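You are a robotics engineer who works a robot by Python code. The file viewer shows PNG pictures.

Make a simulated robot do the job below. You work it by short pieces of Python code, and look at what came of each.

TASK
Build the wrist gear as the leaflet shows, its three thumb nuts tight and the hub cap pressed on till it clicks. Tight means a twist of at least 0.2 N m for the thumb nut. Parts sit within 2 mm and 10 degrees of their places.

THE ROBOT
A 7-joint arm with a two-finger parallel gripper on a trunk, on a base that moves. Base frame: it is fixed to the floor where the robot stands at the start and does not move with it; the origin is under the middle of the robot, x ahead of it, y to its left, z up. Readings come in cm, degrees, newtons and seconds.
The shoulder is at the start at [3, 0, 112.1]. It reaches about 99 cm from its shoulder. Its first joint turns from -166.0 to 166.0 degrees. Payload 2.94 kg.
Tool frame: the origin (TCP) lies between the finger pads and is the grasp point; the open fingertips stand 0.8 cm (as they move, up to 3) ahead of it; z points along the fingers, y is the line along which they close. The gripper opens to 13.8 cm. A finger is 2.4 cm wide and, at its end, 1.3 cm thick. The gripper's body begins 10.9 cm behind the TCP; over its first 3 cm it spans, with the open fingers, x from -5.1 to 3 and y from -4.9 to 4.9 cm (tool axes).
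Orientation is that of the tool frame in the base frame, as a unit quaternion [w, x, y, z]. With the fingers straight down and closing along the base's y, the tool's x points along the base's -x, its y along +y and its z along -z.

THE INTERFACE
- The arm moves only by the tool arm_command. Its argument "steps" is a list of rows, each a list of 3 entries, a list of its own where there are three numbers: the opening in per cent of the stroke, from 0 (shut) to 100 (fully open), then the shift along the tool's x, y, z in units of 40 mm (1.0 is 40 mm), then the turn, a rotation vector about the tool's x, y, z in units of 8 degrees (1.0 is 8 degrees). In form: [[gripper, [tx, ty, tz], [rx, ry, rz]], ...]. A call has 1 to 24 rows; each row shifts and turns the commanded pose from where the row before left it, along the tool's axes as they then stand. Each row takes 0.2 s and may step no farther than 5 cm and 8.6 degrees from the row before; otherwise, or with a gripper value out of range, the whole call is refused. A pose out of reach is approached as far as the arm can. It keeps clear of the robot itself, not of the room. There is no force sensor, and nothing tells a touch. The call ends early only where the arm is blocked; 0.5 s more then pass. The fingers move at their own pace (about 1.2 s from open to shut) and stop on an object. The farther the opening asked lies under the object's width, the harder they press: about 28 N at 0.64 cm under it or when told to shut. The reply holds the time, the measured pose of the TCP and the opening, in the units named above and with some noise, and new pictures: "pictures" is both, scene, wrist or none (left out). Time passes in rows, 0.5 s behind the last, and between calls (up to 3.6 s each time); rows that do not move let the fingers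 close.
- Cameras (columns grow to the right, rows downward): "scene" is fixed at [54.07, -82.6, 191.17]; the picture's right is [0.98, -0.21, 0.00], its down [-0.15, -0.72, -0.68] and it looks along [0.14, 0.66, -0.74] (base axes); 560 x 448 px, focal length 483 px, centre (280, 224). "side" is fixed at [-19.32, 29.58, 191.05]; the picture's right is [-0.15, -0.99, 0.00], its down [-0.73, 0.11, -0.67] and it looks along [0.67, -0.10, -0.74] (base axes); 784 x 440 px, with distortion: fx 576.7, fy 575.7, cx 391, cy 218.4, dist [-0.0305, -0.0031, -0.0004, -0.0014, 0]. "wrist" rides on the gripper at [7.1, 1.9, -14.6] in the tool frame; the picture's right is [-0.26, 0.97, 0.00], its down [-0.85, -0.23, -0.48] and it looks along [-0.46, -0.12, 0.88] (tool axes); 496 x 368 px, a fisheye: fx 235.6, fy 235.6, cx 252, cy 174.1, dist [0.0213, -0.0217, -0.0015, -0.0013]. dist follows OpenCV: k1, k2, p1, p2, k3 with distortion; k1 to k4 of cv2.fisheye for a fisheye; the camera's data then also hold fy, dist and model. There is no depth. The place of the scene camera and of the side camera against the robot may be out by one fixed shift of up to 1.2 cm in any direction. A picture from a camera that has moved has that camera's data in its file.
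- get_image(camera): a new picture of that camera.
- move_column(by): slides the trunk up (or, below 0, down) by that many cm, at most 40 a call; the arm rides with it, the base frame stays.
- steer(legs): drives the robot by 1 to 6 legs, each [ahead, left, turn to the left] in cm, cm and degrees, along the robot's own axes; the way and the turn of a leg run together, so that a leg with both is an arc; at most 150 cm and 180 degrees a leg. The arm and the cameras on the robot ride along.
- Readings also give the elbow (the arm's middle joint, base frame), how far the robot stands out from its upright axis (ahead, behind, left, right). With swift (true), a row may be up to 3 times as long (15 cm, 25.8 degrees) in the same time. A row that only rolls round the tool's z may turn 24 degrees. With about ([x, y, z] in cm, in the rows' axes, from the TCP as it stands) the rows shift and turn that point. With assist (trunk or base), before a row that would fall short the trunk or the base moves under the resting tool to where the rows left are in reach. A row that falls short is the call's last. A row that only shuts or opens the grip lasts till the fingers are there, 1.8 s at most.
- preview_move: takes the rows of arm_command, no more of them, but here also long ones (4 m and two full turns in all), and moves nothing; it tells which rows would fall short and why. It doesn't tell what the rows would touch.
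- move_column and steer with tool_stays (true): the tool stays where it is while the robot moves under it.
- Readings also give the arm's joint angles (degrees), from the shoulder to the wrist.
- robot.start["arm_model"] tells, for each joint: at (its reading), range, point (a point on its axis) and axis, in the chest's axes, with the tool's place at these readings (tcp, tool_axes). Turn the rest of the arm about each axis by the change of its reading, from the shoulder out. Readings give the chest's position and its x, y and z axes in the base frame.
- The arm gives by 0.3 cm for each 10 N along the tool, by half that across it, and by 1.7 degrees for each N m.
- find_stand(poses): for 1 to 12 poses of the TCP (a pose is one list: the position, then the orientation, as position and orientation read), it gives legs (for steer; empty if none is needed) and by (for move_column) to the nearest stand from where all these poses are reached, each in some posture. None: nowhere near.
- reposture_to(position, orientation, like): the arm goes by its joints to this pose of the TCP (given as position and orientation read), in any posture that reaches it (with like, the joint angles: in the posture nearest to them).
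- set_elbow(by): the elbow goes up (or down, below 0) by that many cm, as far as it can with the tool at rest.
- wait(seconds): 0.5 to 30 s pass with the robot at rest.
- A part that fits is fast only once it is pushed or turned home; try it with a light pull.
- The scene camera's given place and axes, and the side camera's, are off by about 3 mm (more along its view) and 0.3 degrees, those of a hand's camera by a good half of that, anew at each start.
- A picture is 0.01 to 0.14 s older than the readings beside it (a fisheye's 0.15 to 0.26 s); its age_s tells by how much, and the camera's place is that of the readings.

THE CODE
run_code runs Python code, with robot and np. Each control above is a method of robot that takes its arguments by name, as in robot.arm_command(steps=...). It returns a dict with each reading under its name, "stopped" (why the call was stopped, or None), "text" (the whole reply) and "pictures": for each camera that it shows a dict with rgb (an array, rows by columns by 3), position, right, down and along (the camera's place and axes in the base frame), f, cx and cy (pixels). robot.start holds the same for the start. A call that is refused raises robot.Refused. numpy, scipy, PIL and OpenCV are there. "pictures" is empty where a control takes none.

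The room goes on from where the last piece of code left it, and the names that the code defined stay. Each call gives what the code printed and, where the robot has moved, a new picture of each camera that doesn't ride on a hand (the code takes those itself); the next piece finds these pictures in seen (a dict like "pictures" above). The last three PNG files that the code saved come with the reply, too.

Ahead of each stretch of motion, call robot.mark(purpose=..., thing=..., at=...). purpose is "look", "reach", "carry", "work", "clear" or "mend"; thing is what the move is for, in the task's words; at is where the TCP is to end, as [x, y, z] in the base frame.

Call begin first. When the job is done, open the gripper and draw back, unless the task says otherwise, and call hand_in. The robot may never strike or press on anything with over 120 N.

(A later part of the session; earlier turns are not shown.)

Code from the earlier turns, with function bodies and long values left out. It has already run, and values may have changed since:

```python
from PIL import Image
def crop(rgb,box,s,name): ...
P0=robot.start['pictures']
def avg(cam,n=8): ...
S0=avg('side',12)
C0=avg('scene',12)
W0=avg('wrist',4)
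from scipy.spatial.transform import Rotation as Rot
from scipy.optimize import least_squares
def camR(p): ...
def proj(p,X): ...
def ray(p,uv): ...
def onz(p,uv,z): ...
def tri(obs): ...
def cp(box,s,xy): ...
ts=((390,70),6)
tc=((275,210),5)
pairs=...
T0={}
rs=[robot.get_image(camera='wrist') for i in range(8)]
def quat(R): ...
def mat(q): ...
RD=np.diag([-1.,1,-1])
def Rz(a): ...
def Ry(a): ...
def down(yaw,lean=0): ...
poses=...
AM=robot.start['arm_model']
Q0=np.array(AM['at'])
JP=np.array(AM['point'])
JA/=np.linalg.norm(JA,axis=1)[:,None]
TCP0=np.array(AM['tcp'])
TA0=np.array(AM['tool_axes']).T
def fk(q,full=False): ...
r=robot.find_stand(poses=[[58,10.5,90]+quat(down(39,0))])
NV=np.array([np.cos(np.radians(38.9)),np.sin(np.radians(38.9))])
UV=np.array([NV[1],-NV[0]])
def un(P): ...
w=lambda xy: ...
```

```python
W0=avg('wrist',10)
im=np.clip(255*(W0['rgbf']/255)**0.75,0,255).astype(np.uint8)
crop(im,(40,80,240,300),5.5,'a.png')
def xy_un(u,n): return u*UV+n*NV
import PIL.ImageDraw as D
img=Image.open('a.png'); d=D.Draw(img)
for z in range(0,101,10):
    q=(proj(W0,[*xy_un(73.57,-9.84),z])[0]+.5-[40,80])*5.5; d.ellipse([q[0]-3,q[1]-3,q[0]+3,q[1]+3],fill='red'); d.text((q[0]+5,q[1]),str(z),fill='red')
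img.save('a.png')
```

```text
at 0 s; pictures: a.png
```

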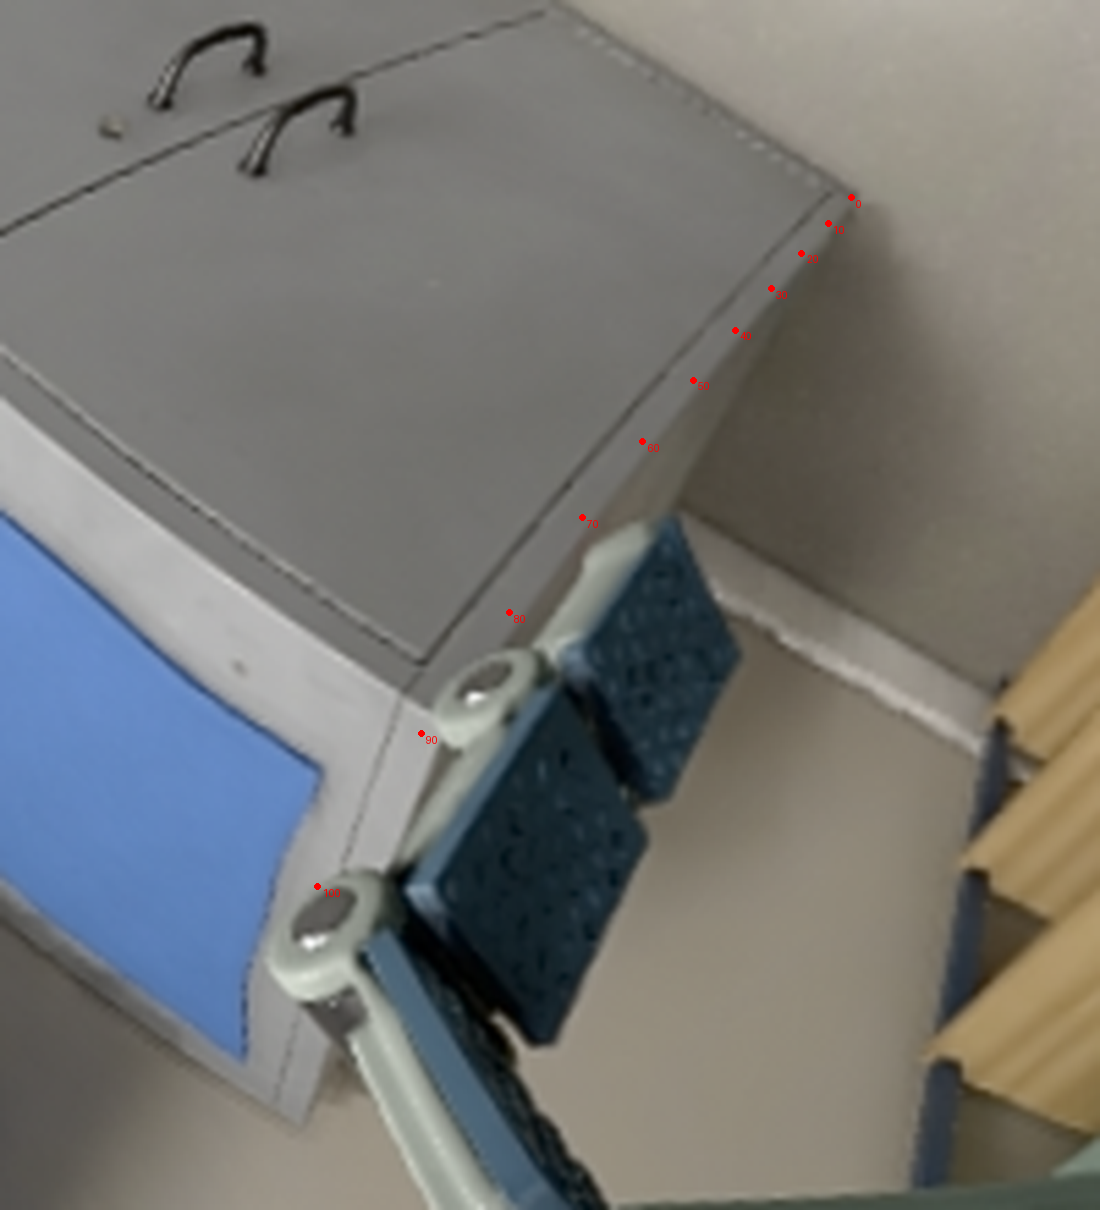

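```python
tgt=xy_un(45.5,3.5); print(tgt)
robot.mark(purpose='reach',thing='rollers on the wrist gear mat',at=[float(23.2+tgt[0]),float(-25.5+tgt[1]),115.1])
r=robot.steer(legs=[[float(tgt[0]),float(tgt[1]),0]])
print(r['text']); LAST=r
W1=avg('wrist',6); crop(W1['rgb'],(0,0,496,368),2.5,'a.png'); print(W1['position'])
```

```text
[ 31.3  -33.21]
time_s: 4.4
position: [54.82, -57.7, 115.26]
orientation: [0.002, -0.003, 1.0, 0.0]
gripper_width: 13.81
joint angles: [-0.6, -13.5, -44.2, 114.1, -9.6, 75.8, -40.5]
elbow: [28.7, -34.95, 147.66]
trunk travel left (down, up): [-34.1, 11.3]
robot x, y, heading: [31.31, -32.75, 0.3]
stands out: [28.3, 28.3, 28.3, 34.7]
chest position: [31.39, -32.43, 112.02]
chest axes: [[1.0, 0.0062, 0.0001], [-0.0062, 1.0, -0.0003], [-0.0001, 0.0003, 1.0]]
[ 47.58 -55.84 129.63]
at 4 s; pictures: scene, side, a.png
```

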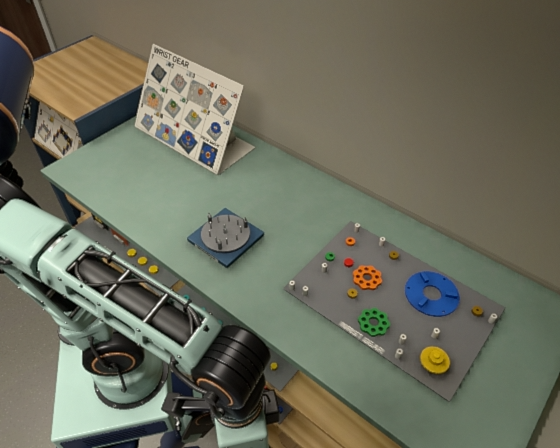

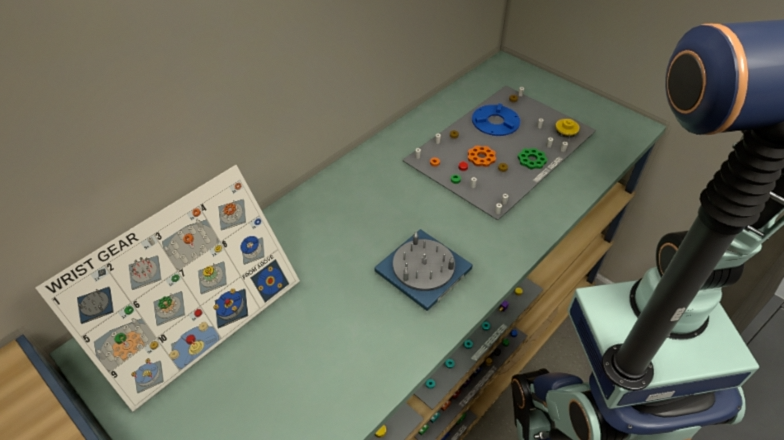

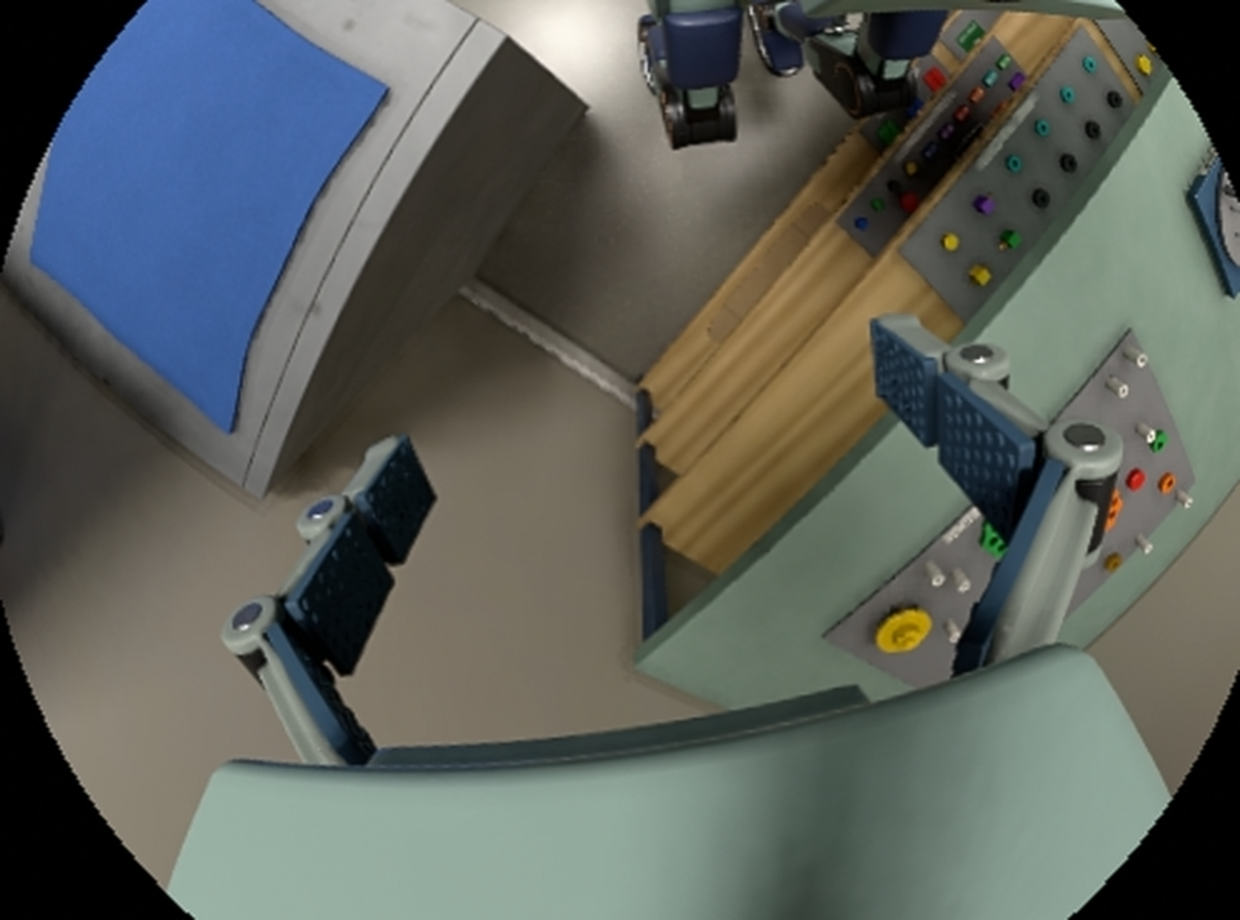

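```python
np.set_printoptions(precision=3,suppress=True,linewidth=170)
def chestT(r): return np.array(r['chest position']), np.array(r['chest axes']).T
for i in range(5):
    r=robot.wait(seconds=0.5); p=robot.get_image(camera='wrist')['pictures']['wrist']
    c,Rc=chestT(r); f,Rf=fk(np.array(r['joint angles']))
    print(r['time_s'],r['position'],r['orientation'],r['joint angles'],r['chest position'],'fk',f,'cam',p['position'],p['right'][:2],p['along'],r['gripper_width'])
LAST=r
```

```text
4.9 [54.85, -57.75, 115.24] [0.002, -0.003, 1.0, 0.0] [-0.5, -13.5, -44.2, 114.1, -9.6, 75.8, -40.5] [31.42, -32.47, 112.02] fk [ 23.099 -25.459   3.101] cam [ 47.61 -55.88 129.61] [0.256 0.967] [ 0.461 -0.122 -0.879] 13.81
5.4 [54.85, -57.75, 115.25] [0.002, -0.003, 1.0, 0.0] [-0.5, -13.5, -44.2, 114.1, -9.6, 75.8, -40.5] [31.42, -32.48, 112.02] fk [ 23.099 -25.459   3.101] cam [ 47.62 -55.89 129.62] [0.256 0.967] [ 0.461 -0.122 -0.879] 13.81
5.9 [54.85, -57.75, 115.25] [0.002, -0.003, 1.0, 0.0] [-0.5, -13.5, -44.2, 114.1, -9.6, 75.8, -40.5] [31.42, -32.48, 112.02] fk [ 23.099 -25.459   3.101] cam [ 47.62 -55.88 129.62] [0.256 0.967] [ 0.46  -0.122 -0.879] 13.81
6.4 [54.85, -57.75, 115.25] [0.002, -0.003, 1.0, 0.0] [-0.5, -13.5, -44.2, 114.1, -9.6, 75.8, -40.5] [31.42, -32.48, 112.02] fk [ 23.099 -25.459   3.101] cam [ 47.62 -55.88 129.62] [0.256 0.967] [ 0.46  -0.122 -0.879] 13.81
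6.9 [54.85, -57.75, 115.25] [0.002, -0.003, 1.0, 0.0] [-0.5, -13.5, -44.2, 114.1, -9.6, 75.8, -40.5] [31.42, -32.48, 112.02] fk [ 23.099 -25.459   3.101] cam [ 47.62 -55.88 129.62] [0.256 0.967] [ 0.46  -0.122 -0.879] 13.81
at 7 s; pictures: scene, side
```

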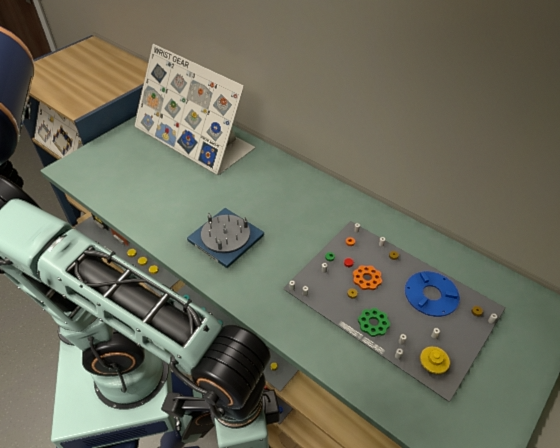

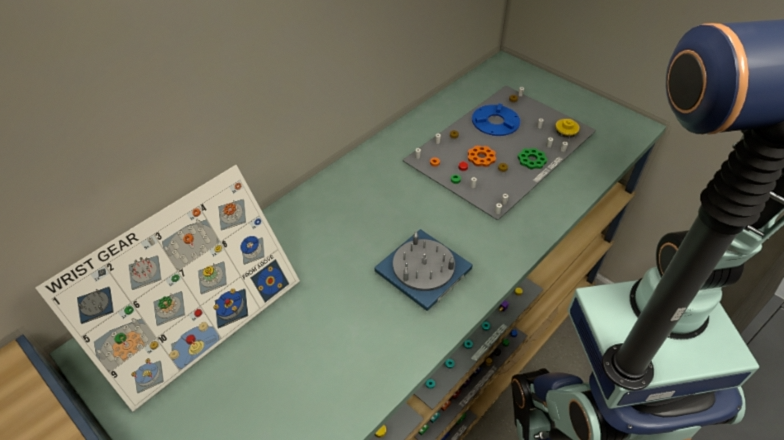

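```python
def Rx(a): return Rot.from_euler('x',a,degrees=True).as_matrix()
def PR(v): return Rz(v[3])@Ry(-v[4])@Rx(v[5])@RD
def pose_of(r,near=0):
    R=mat(r['orientation'])@RD.T; y,p,s=Rot.from_matrix(R).as_euler('ZYX',degrees=True)
    y=near+(y-near+180)%360-180
    return np.array([*r['position'],y,-p,s])
CMD=pose_of(LAST); GRIP=100.; LOG=[]
def pct(w): return float(np.clip(w/13.81*100,0,100))
def plan(wps,vmax=4.4,acc=1.6,blend=3.0,start=None,grip0=None,wmax=7.8):
    """wps: list of (pose6, grip% or None, speed cap cm/row or None). Returns list of (pose6,grip)."""
    g=GRIP if grip0 is None else grip0
    P=[np.r_[CMD if start is None else start,g]]; caps=[]
    for wp in wps:
        v=np.r_[np.array(wp[0],float),np.zeros(6)][:6]
        if len(wp)>1 and wp[1] is not None: g=wp[1]
        P.append(np.r_[v,g]); caps.append(wp[2] if len(wp)>2 and wp[2] else vmax)
    P=np.array(P)
    def met(d): return max(np.linalg.norm(d[:3]),np.linalg.norm(d[3:6])*vmax/wmax,1e-6)
    L=[met(P[i+1]-P[i]) for i in range(len(P)-1)]
    pts=[P[0]]; cs=[caps[0]]; cur=P[0]
    for i in range(1,len(P)):
        if i<len(P)-1:
            b=min(blend,L[i-1]*.45,L[i]*.45); A=P[i]+(P[i-1]-P[i])*b/L[i-1]; B=P[i]+(P[i+1]-P[i])*b/L[i]
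        else: A=P[i]
        n=max(2,int(met(A-cur)/0.03))
        for t in np.linspace(0,1,n+1)[1:]: pts.append(cur+(A-cur)*t); cs.append(caps[i-1])
        if i<len(P)-1:
            for t in np.linspace(0,1,41)[1:]: pts.append((1-t)**2*A+2*t*(1-t)*P[i]+t*t*B); cs.append(min(caps[i-1],caps[i])+0.5*b*(1-t if caps[i-1]>caps[i] else t if caps[i]>caps[i-1] else 0))
            cur=B
    pts=np.array(pts); ds=np.array([met(d) for d in np.diff(pts,axis=0)]); v=np.minimum(np.array(cs,float),vmax); v[0]=v[-1]=0.12
    for i in range(1,len(v)): v[i]=min(v[i],np.sqrt(v[i-1]**2+2*acc*ds[i-1]))
    for i in range(len(v)-2,-1,-1): v[i]=min(v[i],np.sqrt(v[i+1]**2+2*acc*ds[i]))
    T=np.r_[0,np.cumsum(ds/((v[1:]+v[:-1])/2))]; n=max(1,int(np.ceil(T[-1]-1e-6)))
    out=[]
    for t in np.linspace(0,T[-1],n+1)[1:]:
        q=np.array([np.interp(t,T,pts[:,k]) for k in range(7)]); out.append((q[:6],float(q[6])))
    return out
def rows_of(seq,start=None):
    a=CMD if start is None else start; rows=[]
    for b,g in seq:
        Ra,Rb=PR(a),PR(b); t=Ra.T@(b[:3]-a[:3])/4; w=Rot.from_matrix(Ra.T@Rb).as_rotvec(degrees=True)/8
        rows.append([round(float(np.clip(g,0,100)),3),[round(float(x),6) for x in t],[round(float(x),6) for x in w]]); a=b
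    return rows
def run(seq,quiet=False):
    global CMD,GRIP,LAST
    nch=int(np.ceil(len(seq)/24)); m=int(np.ceil(len(seq)/nch))
    for i in range(0,len(seq),m):
        s=seq[i:i+m]; r=robot.arm_command(steps=rows_of(s)); LAST=r
        CMD=np.array(s[-1][0],float); GRIP=s[-1][1]; LOG.append((CMD.copy(),GRIP,{k:v for k,v in r.items() if k!='pictures'}))
        if r['stopped']:
            print('STOPPED',r['stopped'],r['text']); raise RuntimeError('stopped')
    if not quiet: status()
    return r
def status():
    m=pose_of(LAST,CMD[3]); print('t',LAST['time_s'],'meas',m,'err',m-CMD,'w',LAST['gripper_width'],'q',LAST['joint angles'],'chest',LAST['chest position'])
def go(wps,quiet=False,**k): return run(plan(wps,**k),quiet)
def prev(wps,**k):
    seq=plan(wps,**k); st=max(1,int(np.ceil(len(seq)/24))); s=seq[::-1][::st][::-1]
    r=robot.preview_move(steps=rows_of(s)); print(len(seq),'rows;',r['text'])
def grip(g,quiet=False): return run([(CMD.copy(),g)],quiet)
VIEWS=[]
def look(n=4,tag=''):
    p=avg('wrist',n); p['cmd']=CMD.copy(); p['r']={k:v for k,v in LAST.items() if k!='pictures'}; p['tag']=tag; VIEWS.append(p); return p
wps=[([*T0['r3'][:2],100,45,0,0],pct(3.4))]
prev(wps)
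robot.mark(purpose='reach',thing='first roller',at=[*map(float,T0['r3'][:2]),100.])
go(wps)
V=look(6,'r3 high'); crop(V['rgb'],(0,0,496,368),3,'a.png'); print(V['position'])
```

```text
17 rows; every row is in reach
t 11.1 meas [82.19  -6.87  99.61  44.923 -0.53   0.219] err [-0.14   0.052 -0.39  -0.077 -0.53   0.219] w 3.35 q [-31.4, 32.1, -5.0, 87.0, 3.1, 61.5, -19.1] chest [31.44, -32.48, 112.04]
[ 75.97 -10.52 114.27]
at 11 s; pictures: scene, side, a.png
```

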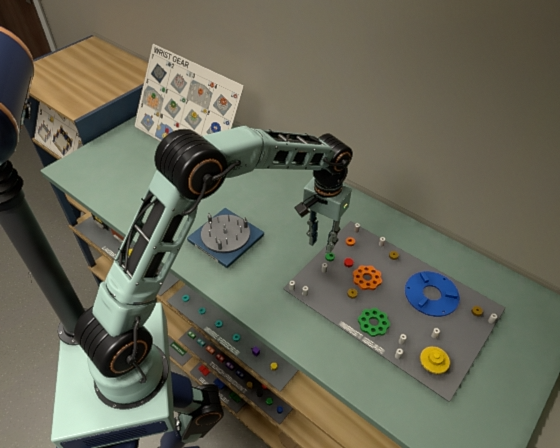

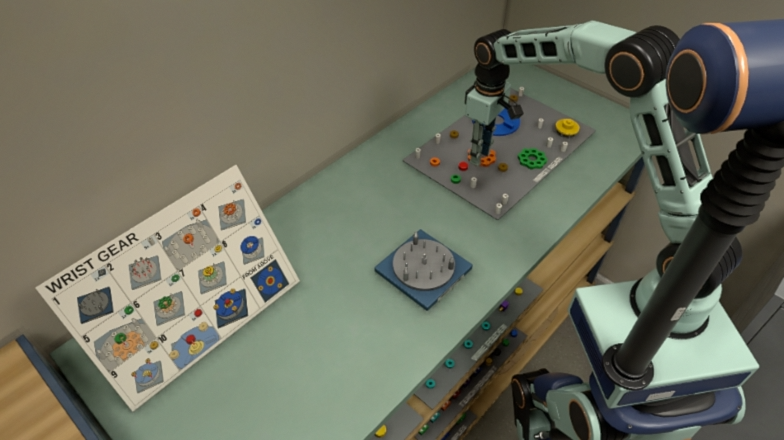

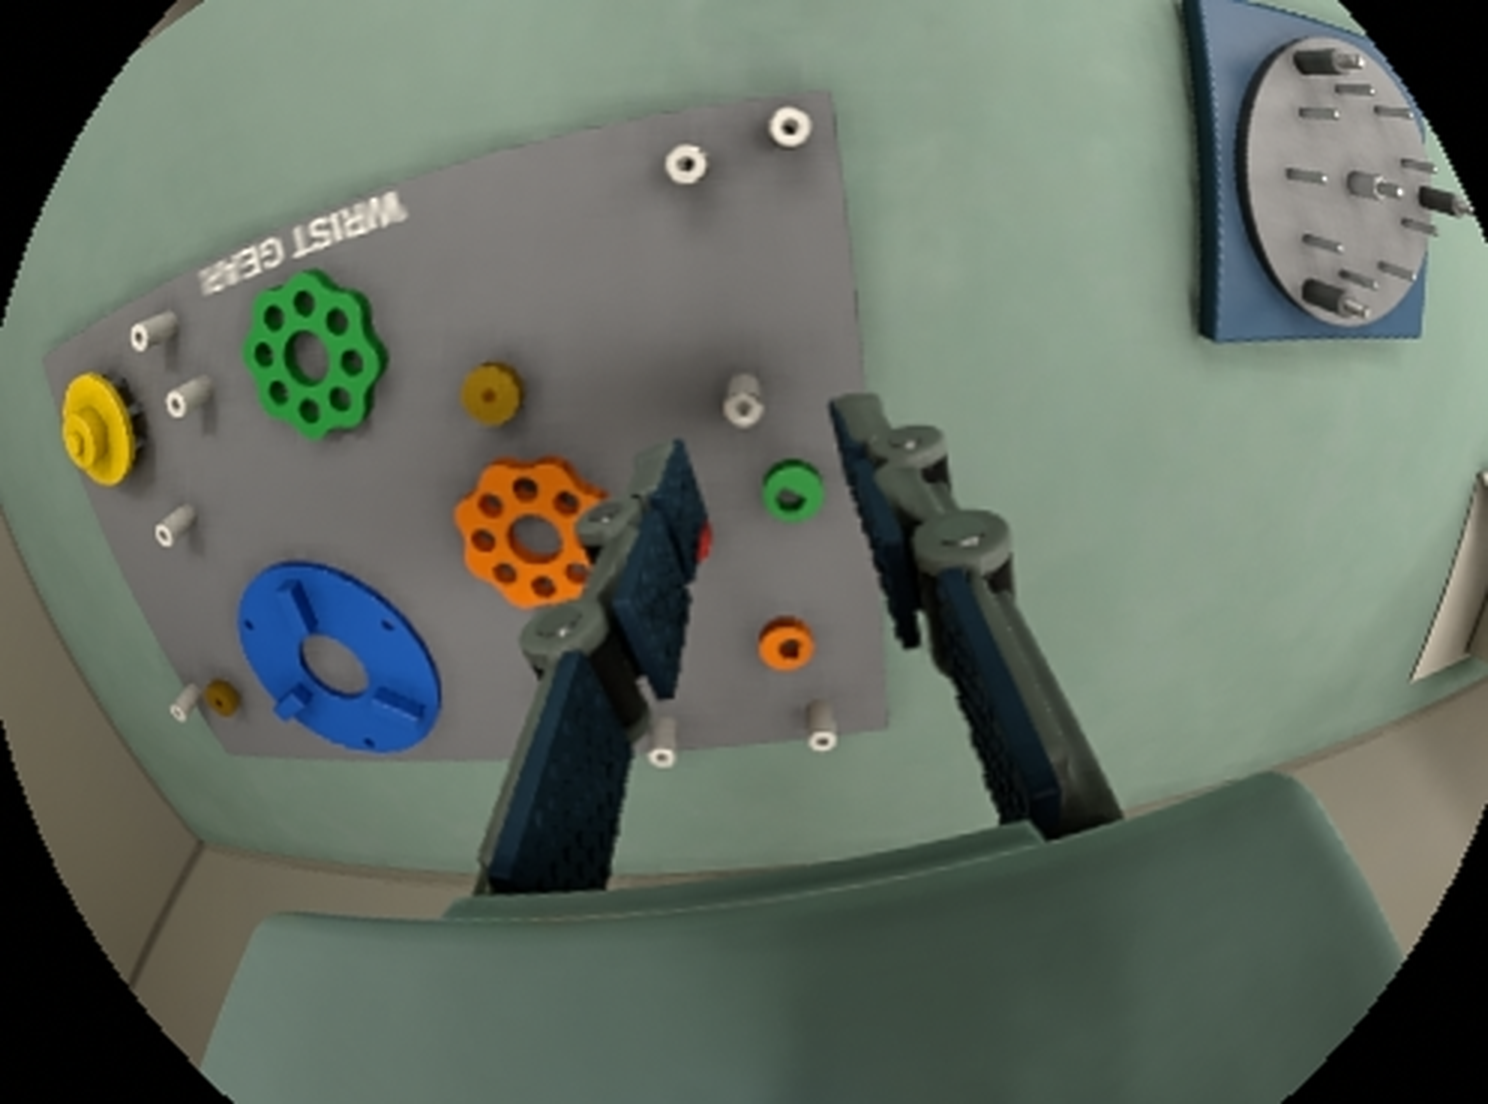

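```python
def cam_in_tool(p,r):
    R=mat(r['orientation']); return R.T@(p['position']-np.array(r['position'])), camR(p)@R
for p,r in [(P0['wrist'],robot.start),(V,V['r'])]:
    a,b=cam_in_tool(p,r); print(a,b.ravel())
    c,Rc=chestT(r); f,Rf=fk(np.array(r['joint angles'])); print('  fk',c+Rc@f, r['position'], (Rc@Rf).T@(p['position']-c-Rc@f))
def gam(p,g=.7): return np.clip(255*(p['rgbf']/255)**g,0,255).astype(np.uint8)
V=look(10,'r3 high')
crop(gam(V),(195,115,325,245),10,'a.png'); crop(V['rgb'],(400,5,496,115),12,'b.png')
```

```text
[  7.221   2.12  -14.714] [-0.261  0.965 -0.001 -0.85  -0.23  -0.474 -0.458 -0.123  0.88 ]
  fk [ 23.073 -25.543 115.31 ] [23.27, -25.5, 115.08] [  7.041   2.165 -14.476]
[  7.117   1.864 -14.588] [-0.26   0.966  0.002 -0.849 -0.228 -0.476 -0.459 -0.125  0.879]
  fk [82.026 -6.864 99.554] [82.19, -6.87, 99.61] [  6.973   1.766 -14.658]
at 11 s; pictures: a.png, b.png
```

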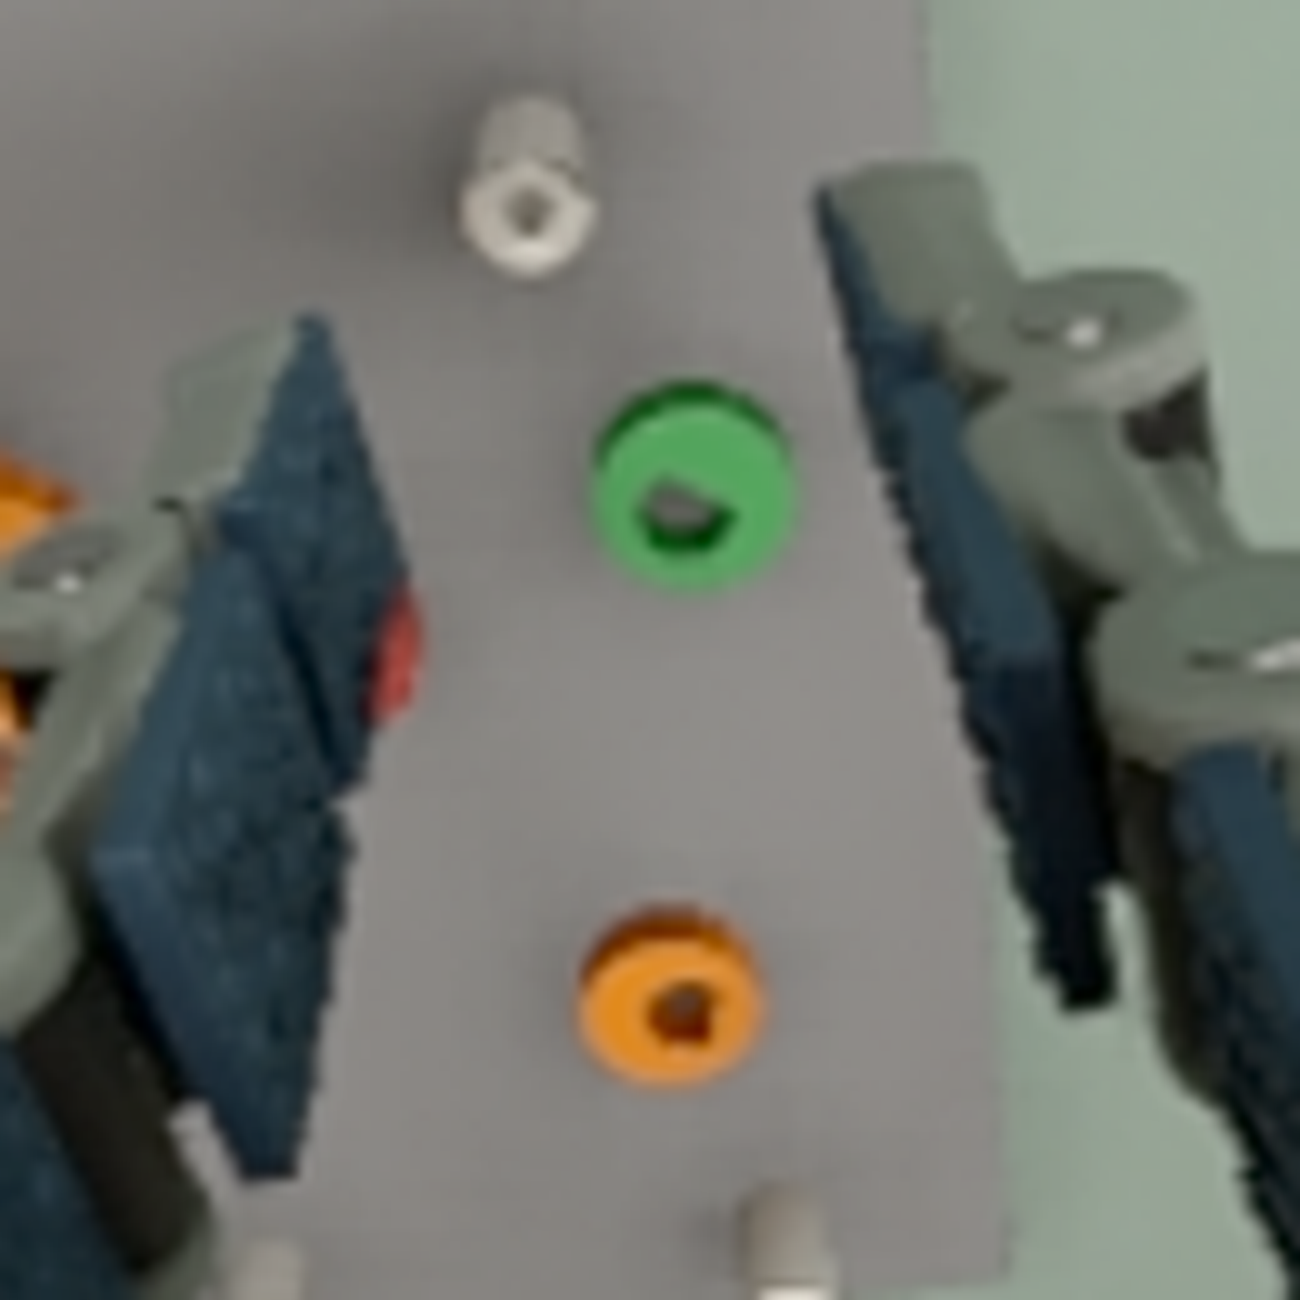

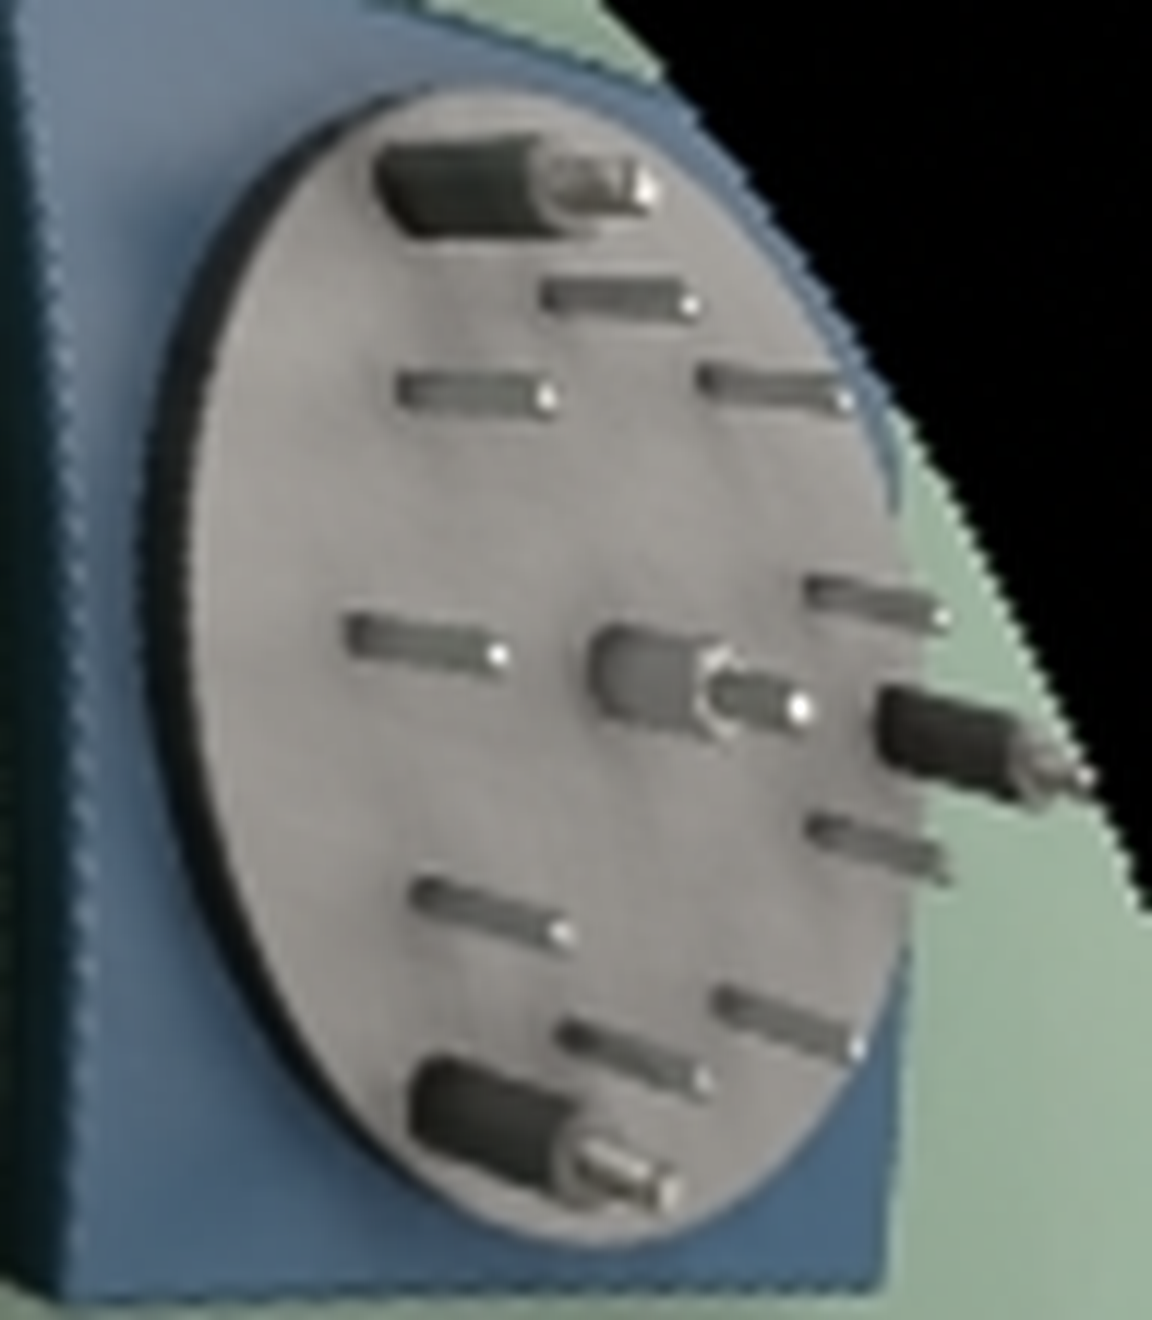

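```python
CT=np.array([7.1,1.9,-14.6]); a,b=cam_in_tool(V,V['r']); a0,b0=cam_in_tool(P0['wrist'],robot.start)
u_,s_,vt_=np.linalg.svd(b+b0); CR=u_@vt_
TC=dict(V); TC.update(position=CT,right=CR[0],down=CR[1],along=CR[2])
def onplane(p,uv,ax,val):
    d=ray(p,uv)[0]; o=np.array(p['position']); return o+d*(val-o[ax])/d[ax]
for nm,xy,y in [('L near',(322,316),-1.675),('R near',(816,186),1.675),('L far',(425,625),-1.675),('L pad top near',(250,520),-1.675),('L pad top far',(365,785),-1.675)]:
    uv=cp((195,115),10,xy); print(nm,onplane(TC,uv,0,1.2 if 'near' in nm else -1.2),onplane(TC,uv,1,y))
for nm,xy,y in [('L near',(408,435),-6.9),('R near',(871,320),6.9),('L far',(437,497),-6.9),('R far',(876,392),6.9)]:
    uv=cp((0,0),2.5,xy); print('open',nm,onplane(TC,uv,0,1.2 if 'near' in nm else -1.2),onplane(TC,uv,1,y))
# roller tops in the wrist view
wv={'r1':(823,740),'r2':(662,756),'r3':(743,408),'r4':(790,127),'r5':(686,164),'r6':(176,404),'r7':(139,337),'r8':(165,534),'r9':(178,712)}
for k,xy in wv.items():
    uv=cp((0,0),3,xy); print(k,T0[k],onz(V,uv,89.35)[0])
```

```text
L near [ 1.2   -1.712  2.213] [ 1.261 -1.675  2.039]
R near [1.2   2.185 2.326] [ 11.76    1.675 -27.969]
L far [-1.2   -1.558  1.428] [-1.482 -1.675  1.972]
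L pad top near [ 1.2   -1.846 -1.228] [ 1.469 -1.675 -1.837]
L pad top far [-1.2   -1.873 -0.737] [-0.764 -1.675 -1.465]
open L near [ 1.2   -6.573  0.122] [ 0.973 -6.9    0.69 ]
open R near [1.2   7.087 0.15 ] [ 1.412  6.9   -0.381]
open L far [-1.2   -6.749  0.352] [-1.345 -6.9    0.613]
open R far [-1.2    7.149  0.48 ] [-0.806  6.9   -0.235]
r1 [95.43   5.153 89.358] [96.276  4.853 89.35 ]
r2 [100.692  -1.373  89.339] [101.36   -1.549  89.35 ]
r3 [82.33  -6.922 89.328] [83.462 -6.853 89.35 ]
r4 [ 72.585 -10.798  89.264] [ 73.852 -10.497  89.35 ]
r5 [ 75.478 -13.232  89.349] [ 76.69  -12.901  89.35 ]
r6 [ 94.789 -31.496  89.424] [ 95.5   -30.912  89.35 ]
r7 [ 92.561 -34.919  89.349] [ 93.279 -34.239  89.35 ]
r8 [103.229 -31.598  89.435] [103.608 -30.982  89.35 ]
r9 [118.689 -30.729  89.443] [118.756 -30.264  89.35 ]
at 11 s; pictures: none, as the robot has not moved
```

```python
from scipy.ndimage import map_coordinates, gaussian_filter1d
def circ(c,r,n=48,a0=0,a1=360):
    a=np.radians(np.linspace(a0,a1,n,endpoint=(a1-a0)<360)); 
    P=np.stack([c[0]+r*np.cos(a),c[1]+r*np.sin(a),np.full(len(a),c[2])],1); T=np.stack([-np.sin(a),np.cos(a),0*a],1)
    return P,T
def edges(p,img,P,T,pol=0,w=2.5):
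    """find edge near projected points; normal = outward for ccw-from-above curves. pol=+1: brighter inside"""
    u=proj(p,P); t=proj(p,P+T*0.01)-u; t/=np.linalg.norm(t,axis=1)[:,None]+1e-12; n=np.stack([-t[:,1],t[:,0]],1)
    s=np.arange(-w-.6,w+.61,0.1); xy=u[:,None,:]+n[:,None,:]*s[None,:,None]
    chans=[img] if img.ndim==2 else [img[...,k] for k in range(img.shape[2])]
    g=[gaussian_filter1d(map_coordinates(c,[xy[...,1],xy[...,0]],order=3,mode='nearest'),4,axis=1,order=1,mode='nearest')*10 for c in chans]
    g=np.sqrt(sum(x**2 for x in g)) if (len(g)>1 or np.all(pol==0)) else -g[0]*np.reshape(pol,(-1,1))
    gi=g[:,6:-6]; k=gi.argmax(1); m=gi.max(1); ok=(k>0)&(k<gi.shape[1]-1)
    ok&=(u[:,0]>2)&(u[:,1]>2)&(u[:,0]<img.shape[1]-3)&(u[:,1]<img.shape[0]-3)
    k2=k+6; i=np.arange(len(k)); d=(g[i,k2-1]-g[i,k2+1])/(2*(g[i,k2-1]-2*g[i,k2]+g[i,k2+1])-1e-12)
    off=s[k2]+np.clip(d,-1,1)*0.1
    return u+n*off[:,None],n,np.where(ok,np.maximum(m,0),0)
def efit(model,x0,ws=(3,2,1.3,1.1),gmin=4,prior=None,fs=0.25,gcap=None):
    """model(x)-> list of (cam,img,P,T,pol)"""
    x=np.array(x0,float)
    for w in ws:
        E=[edges(p,img,P,T,pol,w) for p,img,P,T,pol in model(x)]
        W=[np.where(e[2]>gmin,np.minimum(e[2]/(gcap or max(np.percentile(e[2],70),gmin)),1),0) for e in E]
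        def res(y):
            r=[((proj(m[0],m[2])-e[0])*e[1]).sum(1)*wt for m,e,wt in zip(model(y),E,W)]
            if prior is not None: r.append(prior(y))
            return np.concatenate(r)
        s=least_squares(res,x,loss='cauchy',f_scale=fs*(2 if w>2 else 1),x_scale=1.0,diff_step=None); x=s.x
    r=s.fun[np.abs(s.fun)>0]; efit.E=E; efit.W=W; efit.s=s
    return x,float(np.median(np.abs(r))),int(sum((w>0).sum() for w in W))
def lum(p): return p['rgbf'].mean(2)
def show(p,curves,name='a.png',box=None,s=None,g=.8,pad=12,pts=None):
    allp=np.vstack([proj(p,c) for c in curves]) if curves else None
    if box is None:
        lo=np.floor(allp.min(0)-pad); hi=np.ceil(allp.max(0)+pad); box=(int(lo[0]),int(lo[1]),int(hi[0]),int(hi[1]))
    if s is None: s=max(1,int(1100/max(box[2]-box[0],box[3]-box[1])))
    im=Image.fromarray(gam(p,g)).crop(box); im=im.resize((im.width*s,im.height*s),Image.BICUBIC); d=D.Draw(im)
    for c in curves:
        for q in (proj(p,c)+.5-box[:2])*s: d.ellipse([q[0]-1,q[1]-1,q[0]+1,q[1]+1],fill=(255,0,255))
    if pts is not None:
        for q in (np.atleast_2d(pts)+.5-box[:2])*s: d.ellipse([q[0]-1.5,q[1]-1.5,q[0]+1.5,q[1]+1.5],fill=(0,255,255))
    if name: im.save(name)
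    return im
def fit_roller_top(p,xy,z,ro=0.65,ri=0.24,free=True):
    L=lum(p)
    def model(x):
        a,b=(x[2],x[3]) if free else (ro,ri)
        return [(p,L,*circ([x[0],x[1],z],a,36),1),(p,L,*circ([x[0],x[1],z],b,16),-1)]
    return efit(model,[xy[0],xy[1]]+([ro,ri] if free else []),ws=(2,1.5,1.1,1.0))
OBS=[]
cs=[]
for k,xy in wv.items():
    X=onz(V,cp((0,0),3,xy),88.8)[0]; x,e,n=fit_roller_top(V,X,88.8); print(k,x,e,n); OBS.append(('V',k,proj(V,[x[0],x[1],88.8])[0])); cs+= [circ([x[0],x[1],88.8],x[2])[0],circ([x[0],x[1],88.8],x[3],16)[0]]
show(V,cs,box=(200,25,300,150))
```

```text
r1 [96.825  5.249  0.69   0.269] 0.08372833387256215 52
r2 [102.044  -1.29    0.679   0.267] 0.1000296579976119 52
r3 [83.669 -6.735  0.666  0.273] 0.20655460950930532 52
r4 [ 73.791 -10.488   0.676   0.281] 0.08915357388635989 52
r5 [ 76.716 -12.953   0.682   0.271] 0.08171000716970804 52
r6 [ 95.965 -31.378   0.683   0.264] 0.07365220298359762 52
r7 [ 93.693 -34.758   0.688   0.258] 0.0666687669835791 52
r8 [104.404 -31.545   0.682   0.283] 0.09139329793251463 52
r9 [119.876 -30.737   0.729   0.264] 0.12361571031096 52
at 11 s; pictures: a.png
```

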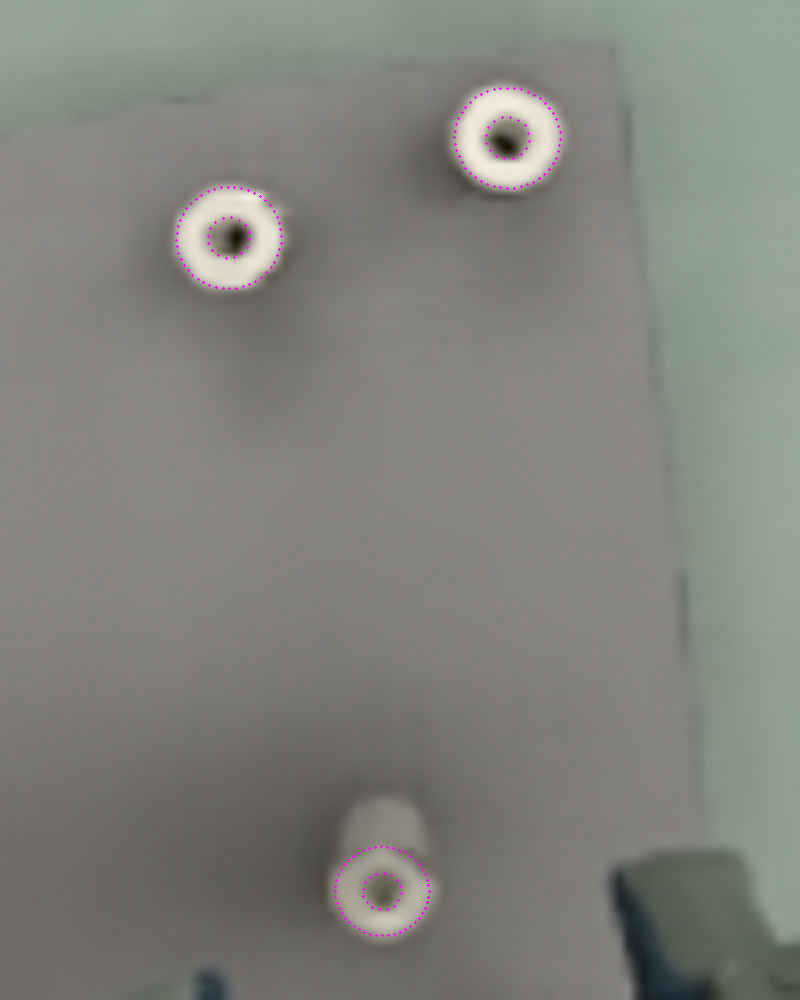

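```python
FO=np.array([0,0.22,0.])
def toolT(p):
    R=camR(p).T@CR; return np.array(p['position'])-R@CT+R@FO, R
def tool6(p):
    t,R=toolT(p); y,pp,s=Rot.from_matrix(R@RD.T).as_euler('ZYX',degrees=True); y=p['cmd'][3]+(y-p['cmd'][3]+180)%360-180
    return np.array([*t,y,-pp,s])
def aim(p,target):
    return np.r_[np.array(target,float),np.zeros(6)][:6]+(p['cmd']-tool6(p))
VA=V; print(tool6(V),CMD)
t=aim(V,[83.65,-6.75,93.0,45,0,0]); print(t)
robot.mark(purpose='reach',thing='first roller',at=[83.65,-6.75,93.])
go([(t,pct(3.0))])
VB=look(8,'r3 low'); print(tool6(VB)); crop(VB['rgb'],(0,0,496,368),3,'a.png')
```

```text
[82.067 -6.76  99.604 44.937 -0.502  0.139] [ 82.33   -6.922 100.     45.      0.      0.   ]
[83.913 -6.912 93.396 45.063  0.502 -0.139]
t 12.3 meas [83.75  -7.05  93.28  45.028  0.256  0.018] err [-0.163 -0.138 -0.116 -0.034 -0.246  0.157] w 3.06 q [-30.0, 38.4, -4.4, 87.7, 3.5, 53.8, -20.2] chest [31.41, -32.48, 112.04]
[83.654 -6.668 93.108 44.915  0.301 -0.03 ]
at 13 s; pictures: scene, side, a.png
```

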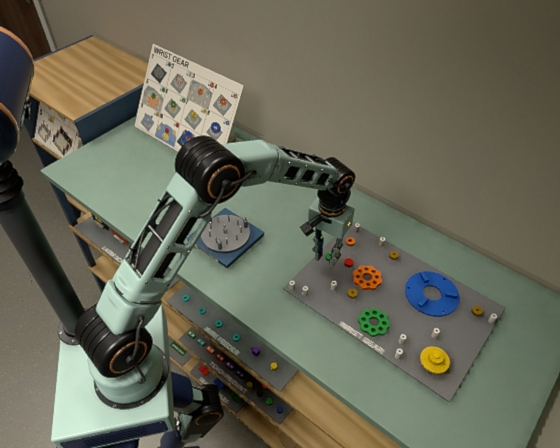

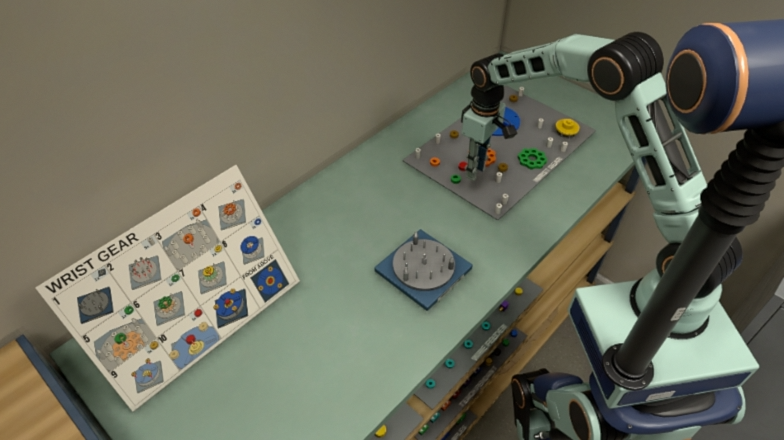

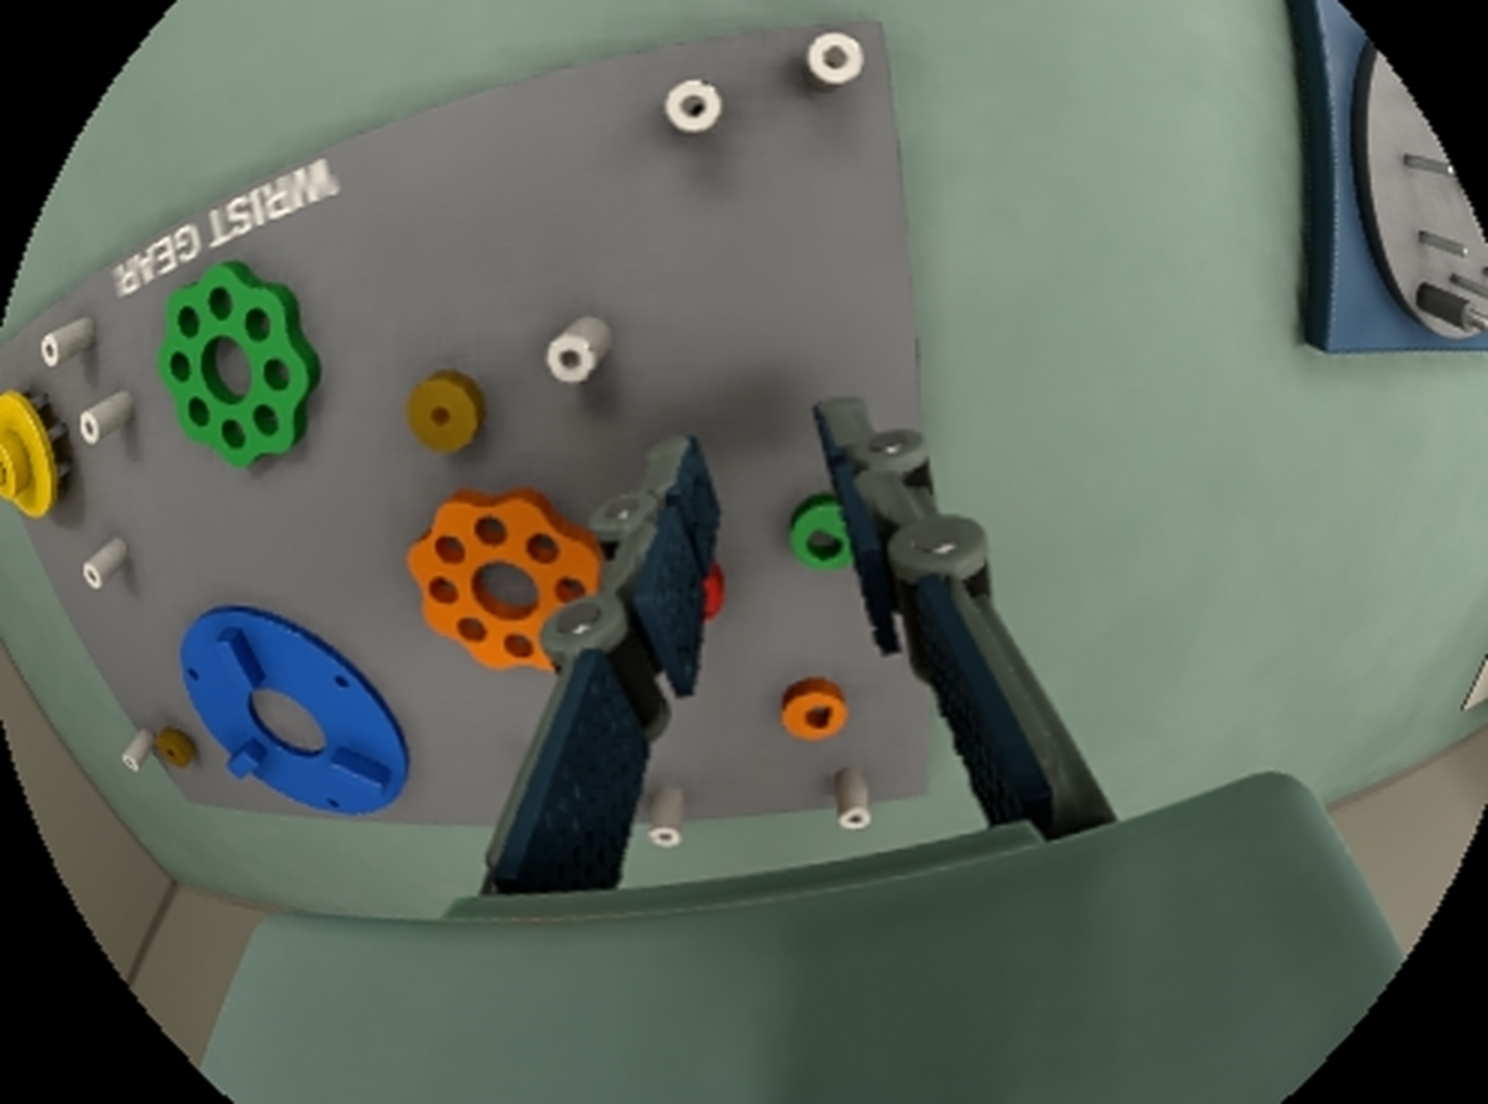

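```python
wvB={'r1':(854,817),'r2':(665,836),'r3b':(571,359),'r4':(835,58),'r5':(693,106),'r6':(91,428),'r7':(51,351),'r8':(93,576),'r9':(131,761)}
for k,xy in wvB.items():
    X=onz(VB,cp((0,0),3,xy),88.8)[0]; x,e,n=fit_roller_top(VB,X,88.8); print(k,x,e,n); OBS.append(('VB',k,proj(VB,[x[0],x[1],88.8])[0]))
S1=avg('side',6); C1=avg('scene',6)
for nm,p,sh in (('S',S0,0),('C',C0,0)):
    for k in ['r%d'%i for i in range(1,10)]:
        uv=cp(*ts,pairs[k][0]) if nm=='S' else cp(*tc,pairs[k][1])
        OBS.append((nm,k,uv))
d=np.abs(S1['rgbf']-S0['rgbf']).mean(2)
a=np.hstack([S1['rgb'][70:320,360:610],np.repeat(np.clip(d*6,0,255).astype(np.uint8)[70:320,360:610,None],3,2)])
Image.fromarray(a).resize((1500,750),Image.BICUBIC).save('a.png')
```

```text
r1 [96.79   5.432  0.667  0.248] 0.07501382935464197 52
r2 [102.026  -1.102   0.677   0.262] 0.1105783183020344 52
r3b [ 84.375 -12.552   0.679   0.281] 0.17926868994368916 52
r4 [ 73.794 -10.33    0.68    0.3  ] 0.09365074771713609 52
r5 [ 76.709 -12.78    0.677   0.29 ] 0.10195022763281096 52
r6 [ 95.969 -31.162   0.694   0.265] 0.0875535405494969 52
r7 [ 93.723 -34.531   0.686   0.273] 0.07234727021007151 52
r8 [104.423 -31.323   0.689   0.29 ] 0.10864272335100758 52
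r9 [120.048 -30.573   0.712   0.291] 0.11067205559358273 49
at 13 s; pictures: a.png
```

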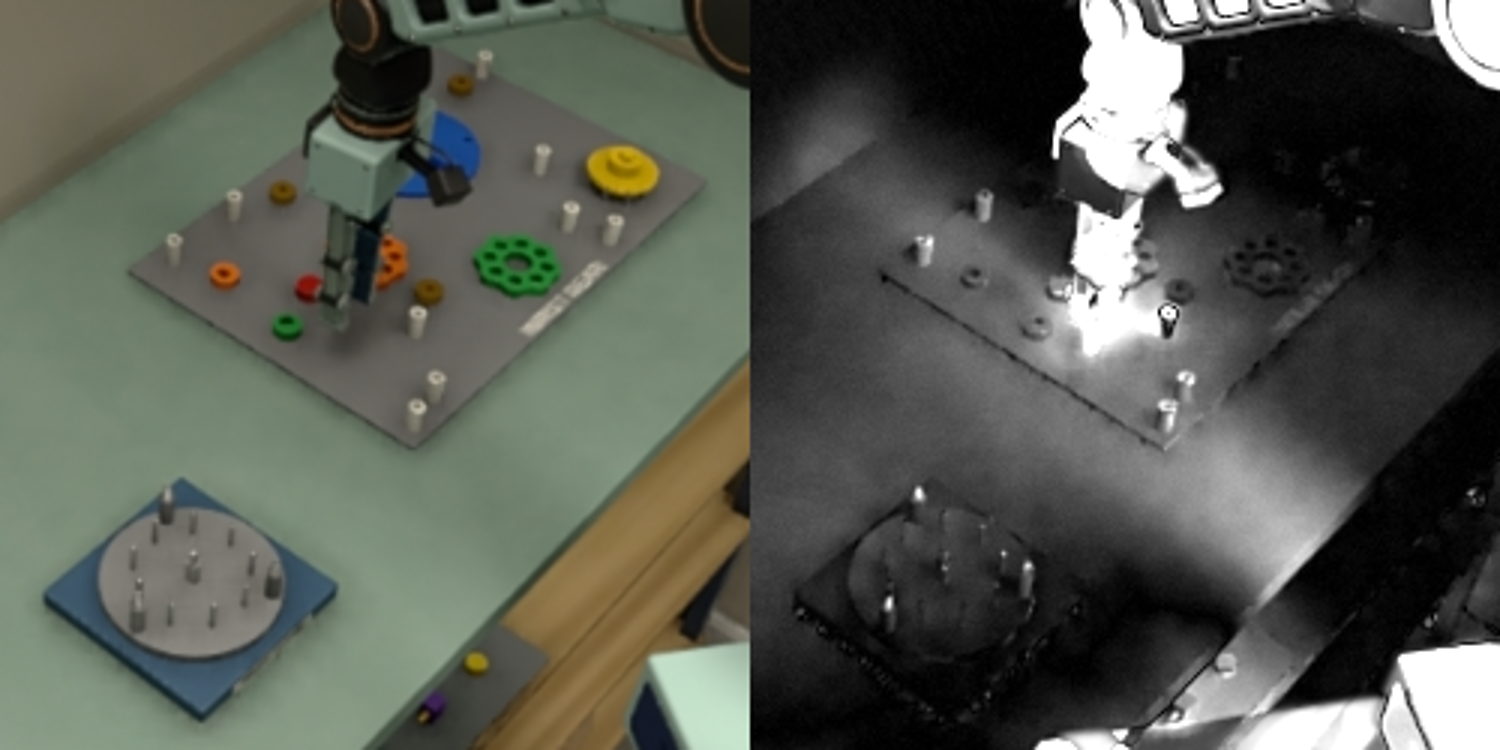

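```python
t=aim(VB,[84.375,-12.55,90.1,45,0,0])
robot.mark(purpose='reach',thing='first roller',at=[84.4,-12.55,90.1])
go([(t+[0,0,3,0,0,0],None),(t,None,1.2)],blend=1.5)
V=look(8,'r3 grasp'); print(tool6(V))
x,e,n=fit_roller_top(V,[84.375,-12.55],88.85); print(x,e,n)
tp,R=toolT(V); print('in tool',R.T@(np.array([x[0],x[1],88.85])-tp))
show(V,[circ([x[0],x[1],88.85],x[2])[0],circ([x[0],x[1],86.25],x[2])[0]],box=(200,110,310,220))
```

```text
t 14.2 meas [ 84.71  -13.07   91.22   44.927   0.585  -0.986] err [ 0.076 -0.276  0.833 -0.22   0.384 -0.878] w 3.14 q [-24.8, 37.9, -4.8, 93.0, 3.0, 48.6, -25.6] chest [31.48, -32.62, 112.1]
[ 84.391 -12.943  91.045  44.755   0.582  -1.01 ]
numpy/_core/fromnumeric.py:3860: RuntimeWarning: Mean of empty slice.
  return _methods._mean(a, axis=axis, dtype=dtype,
numpy/_core/_methods.py:144: RuntimeWarning: invalid value encountered in scalar divide
  ret = ret.dtype.type(ret / rcount)
[ 84.375 -12.55    0.65    0.24 ] nan 0
in tool [-0.243  0.328  2.192]
at 14 s; pictures: scene, side, a.png
```

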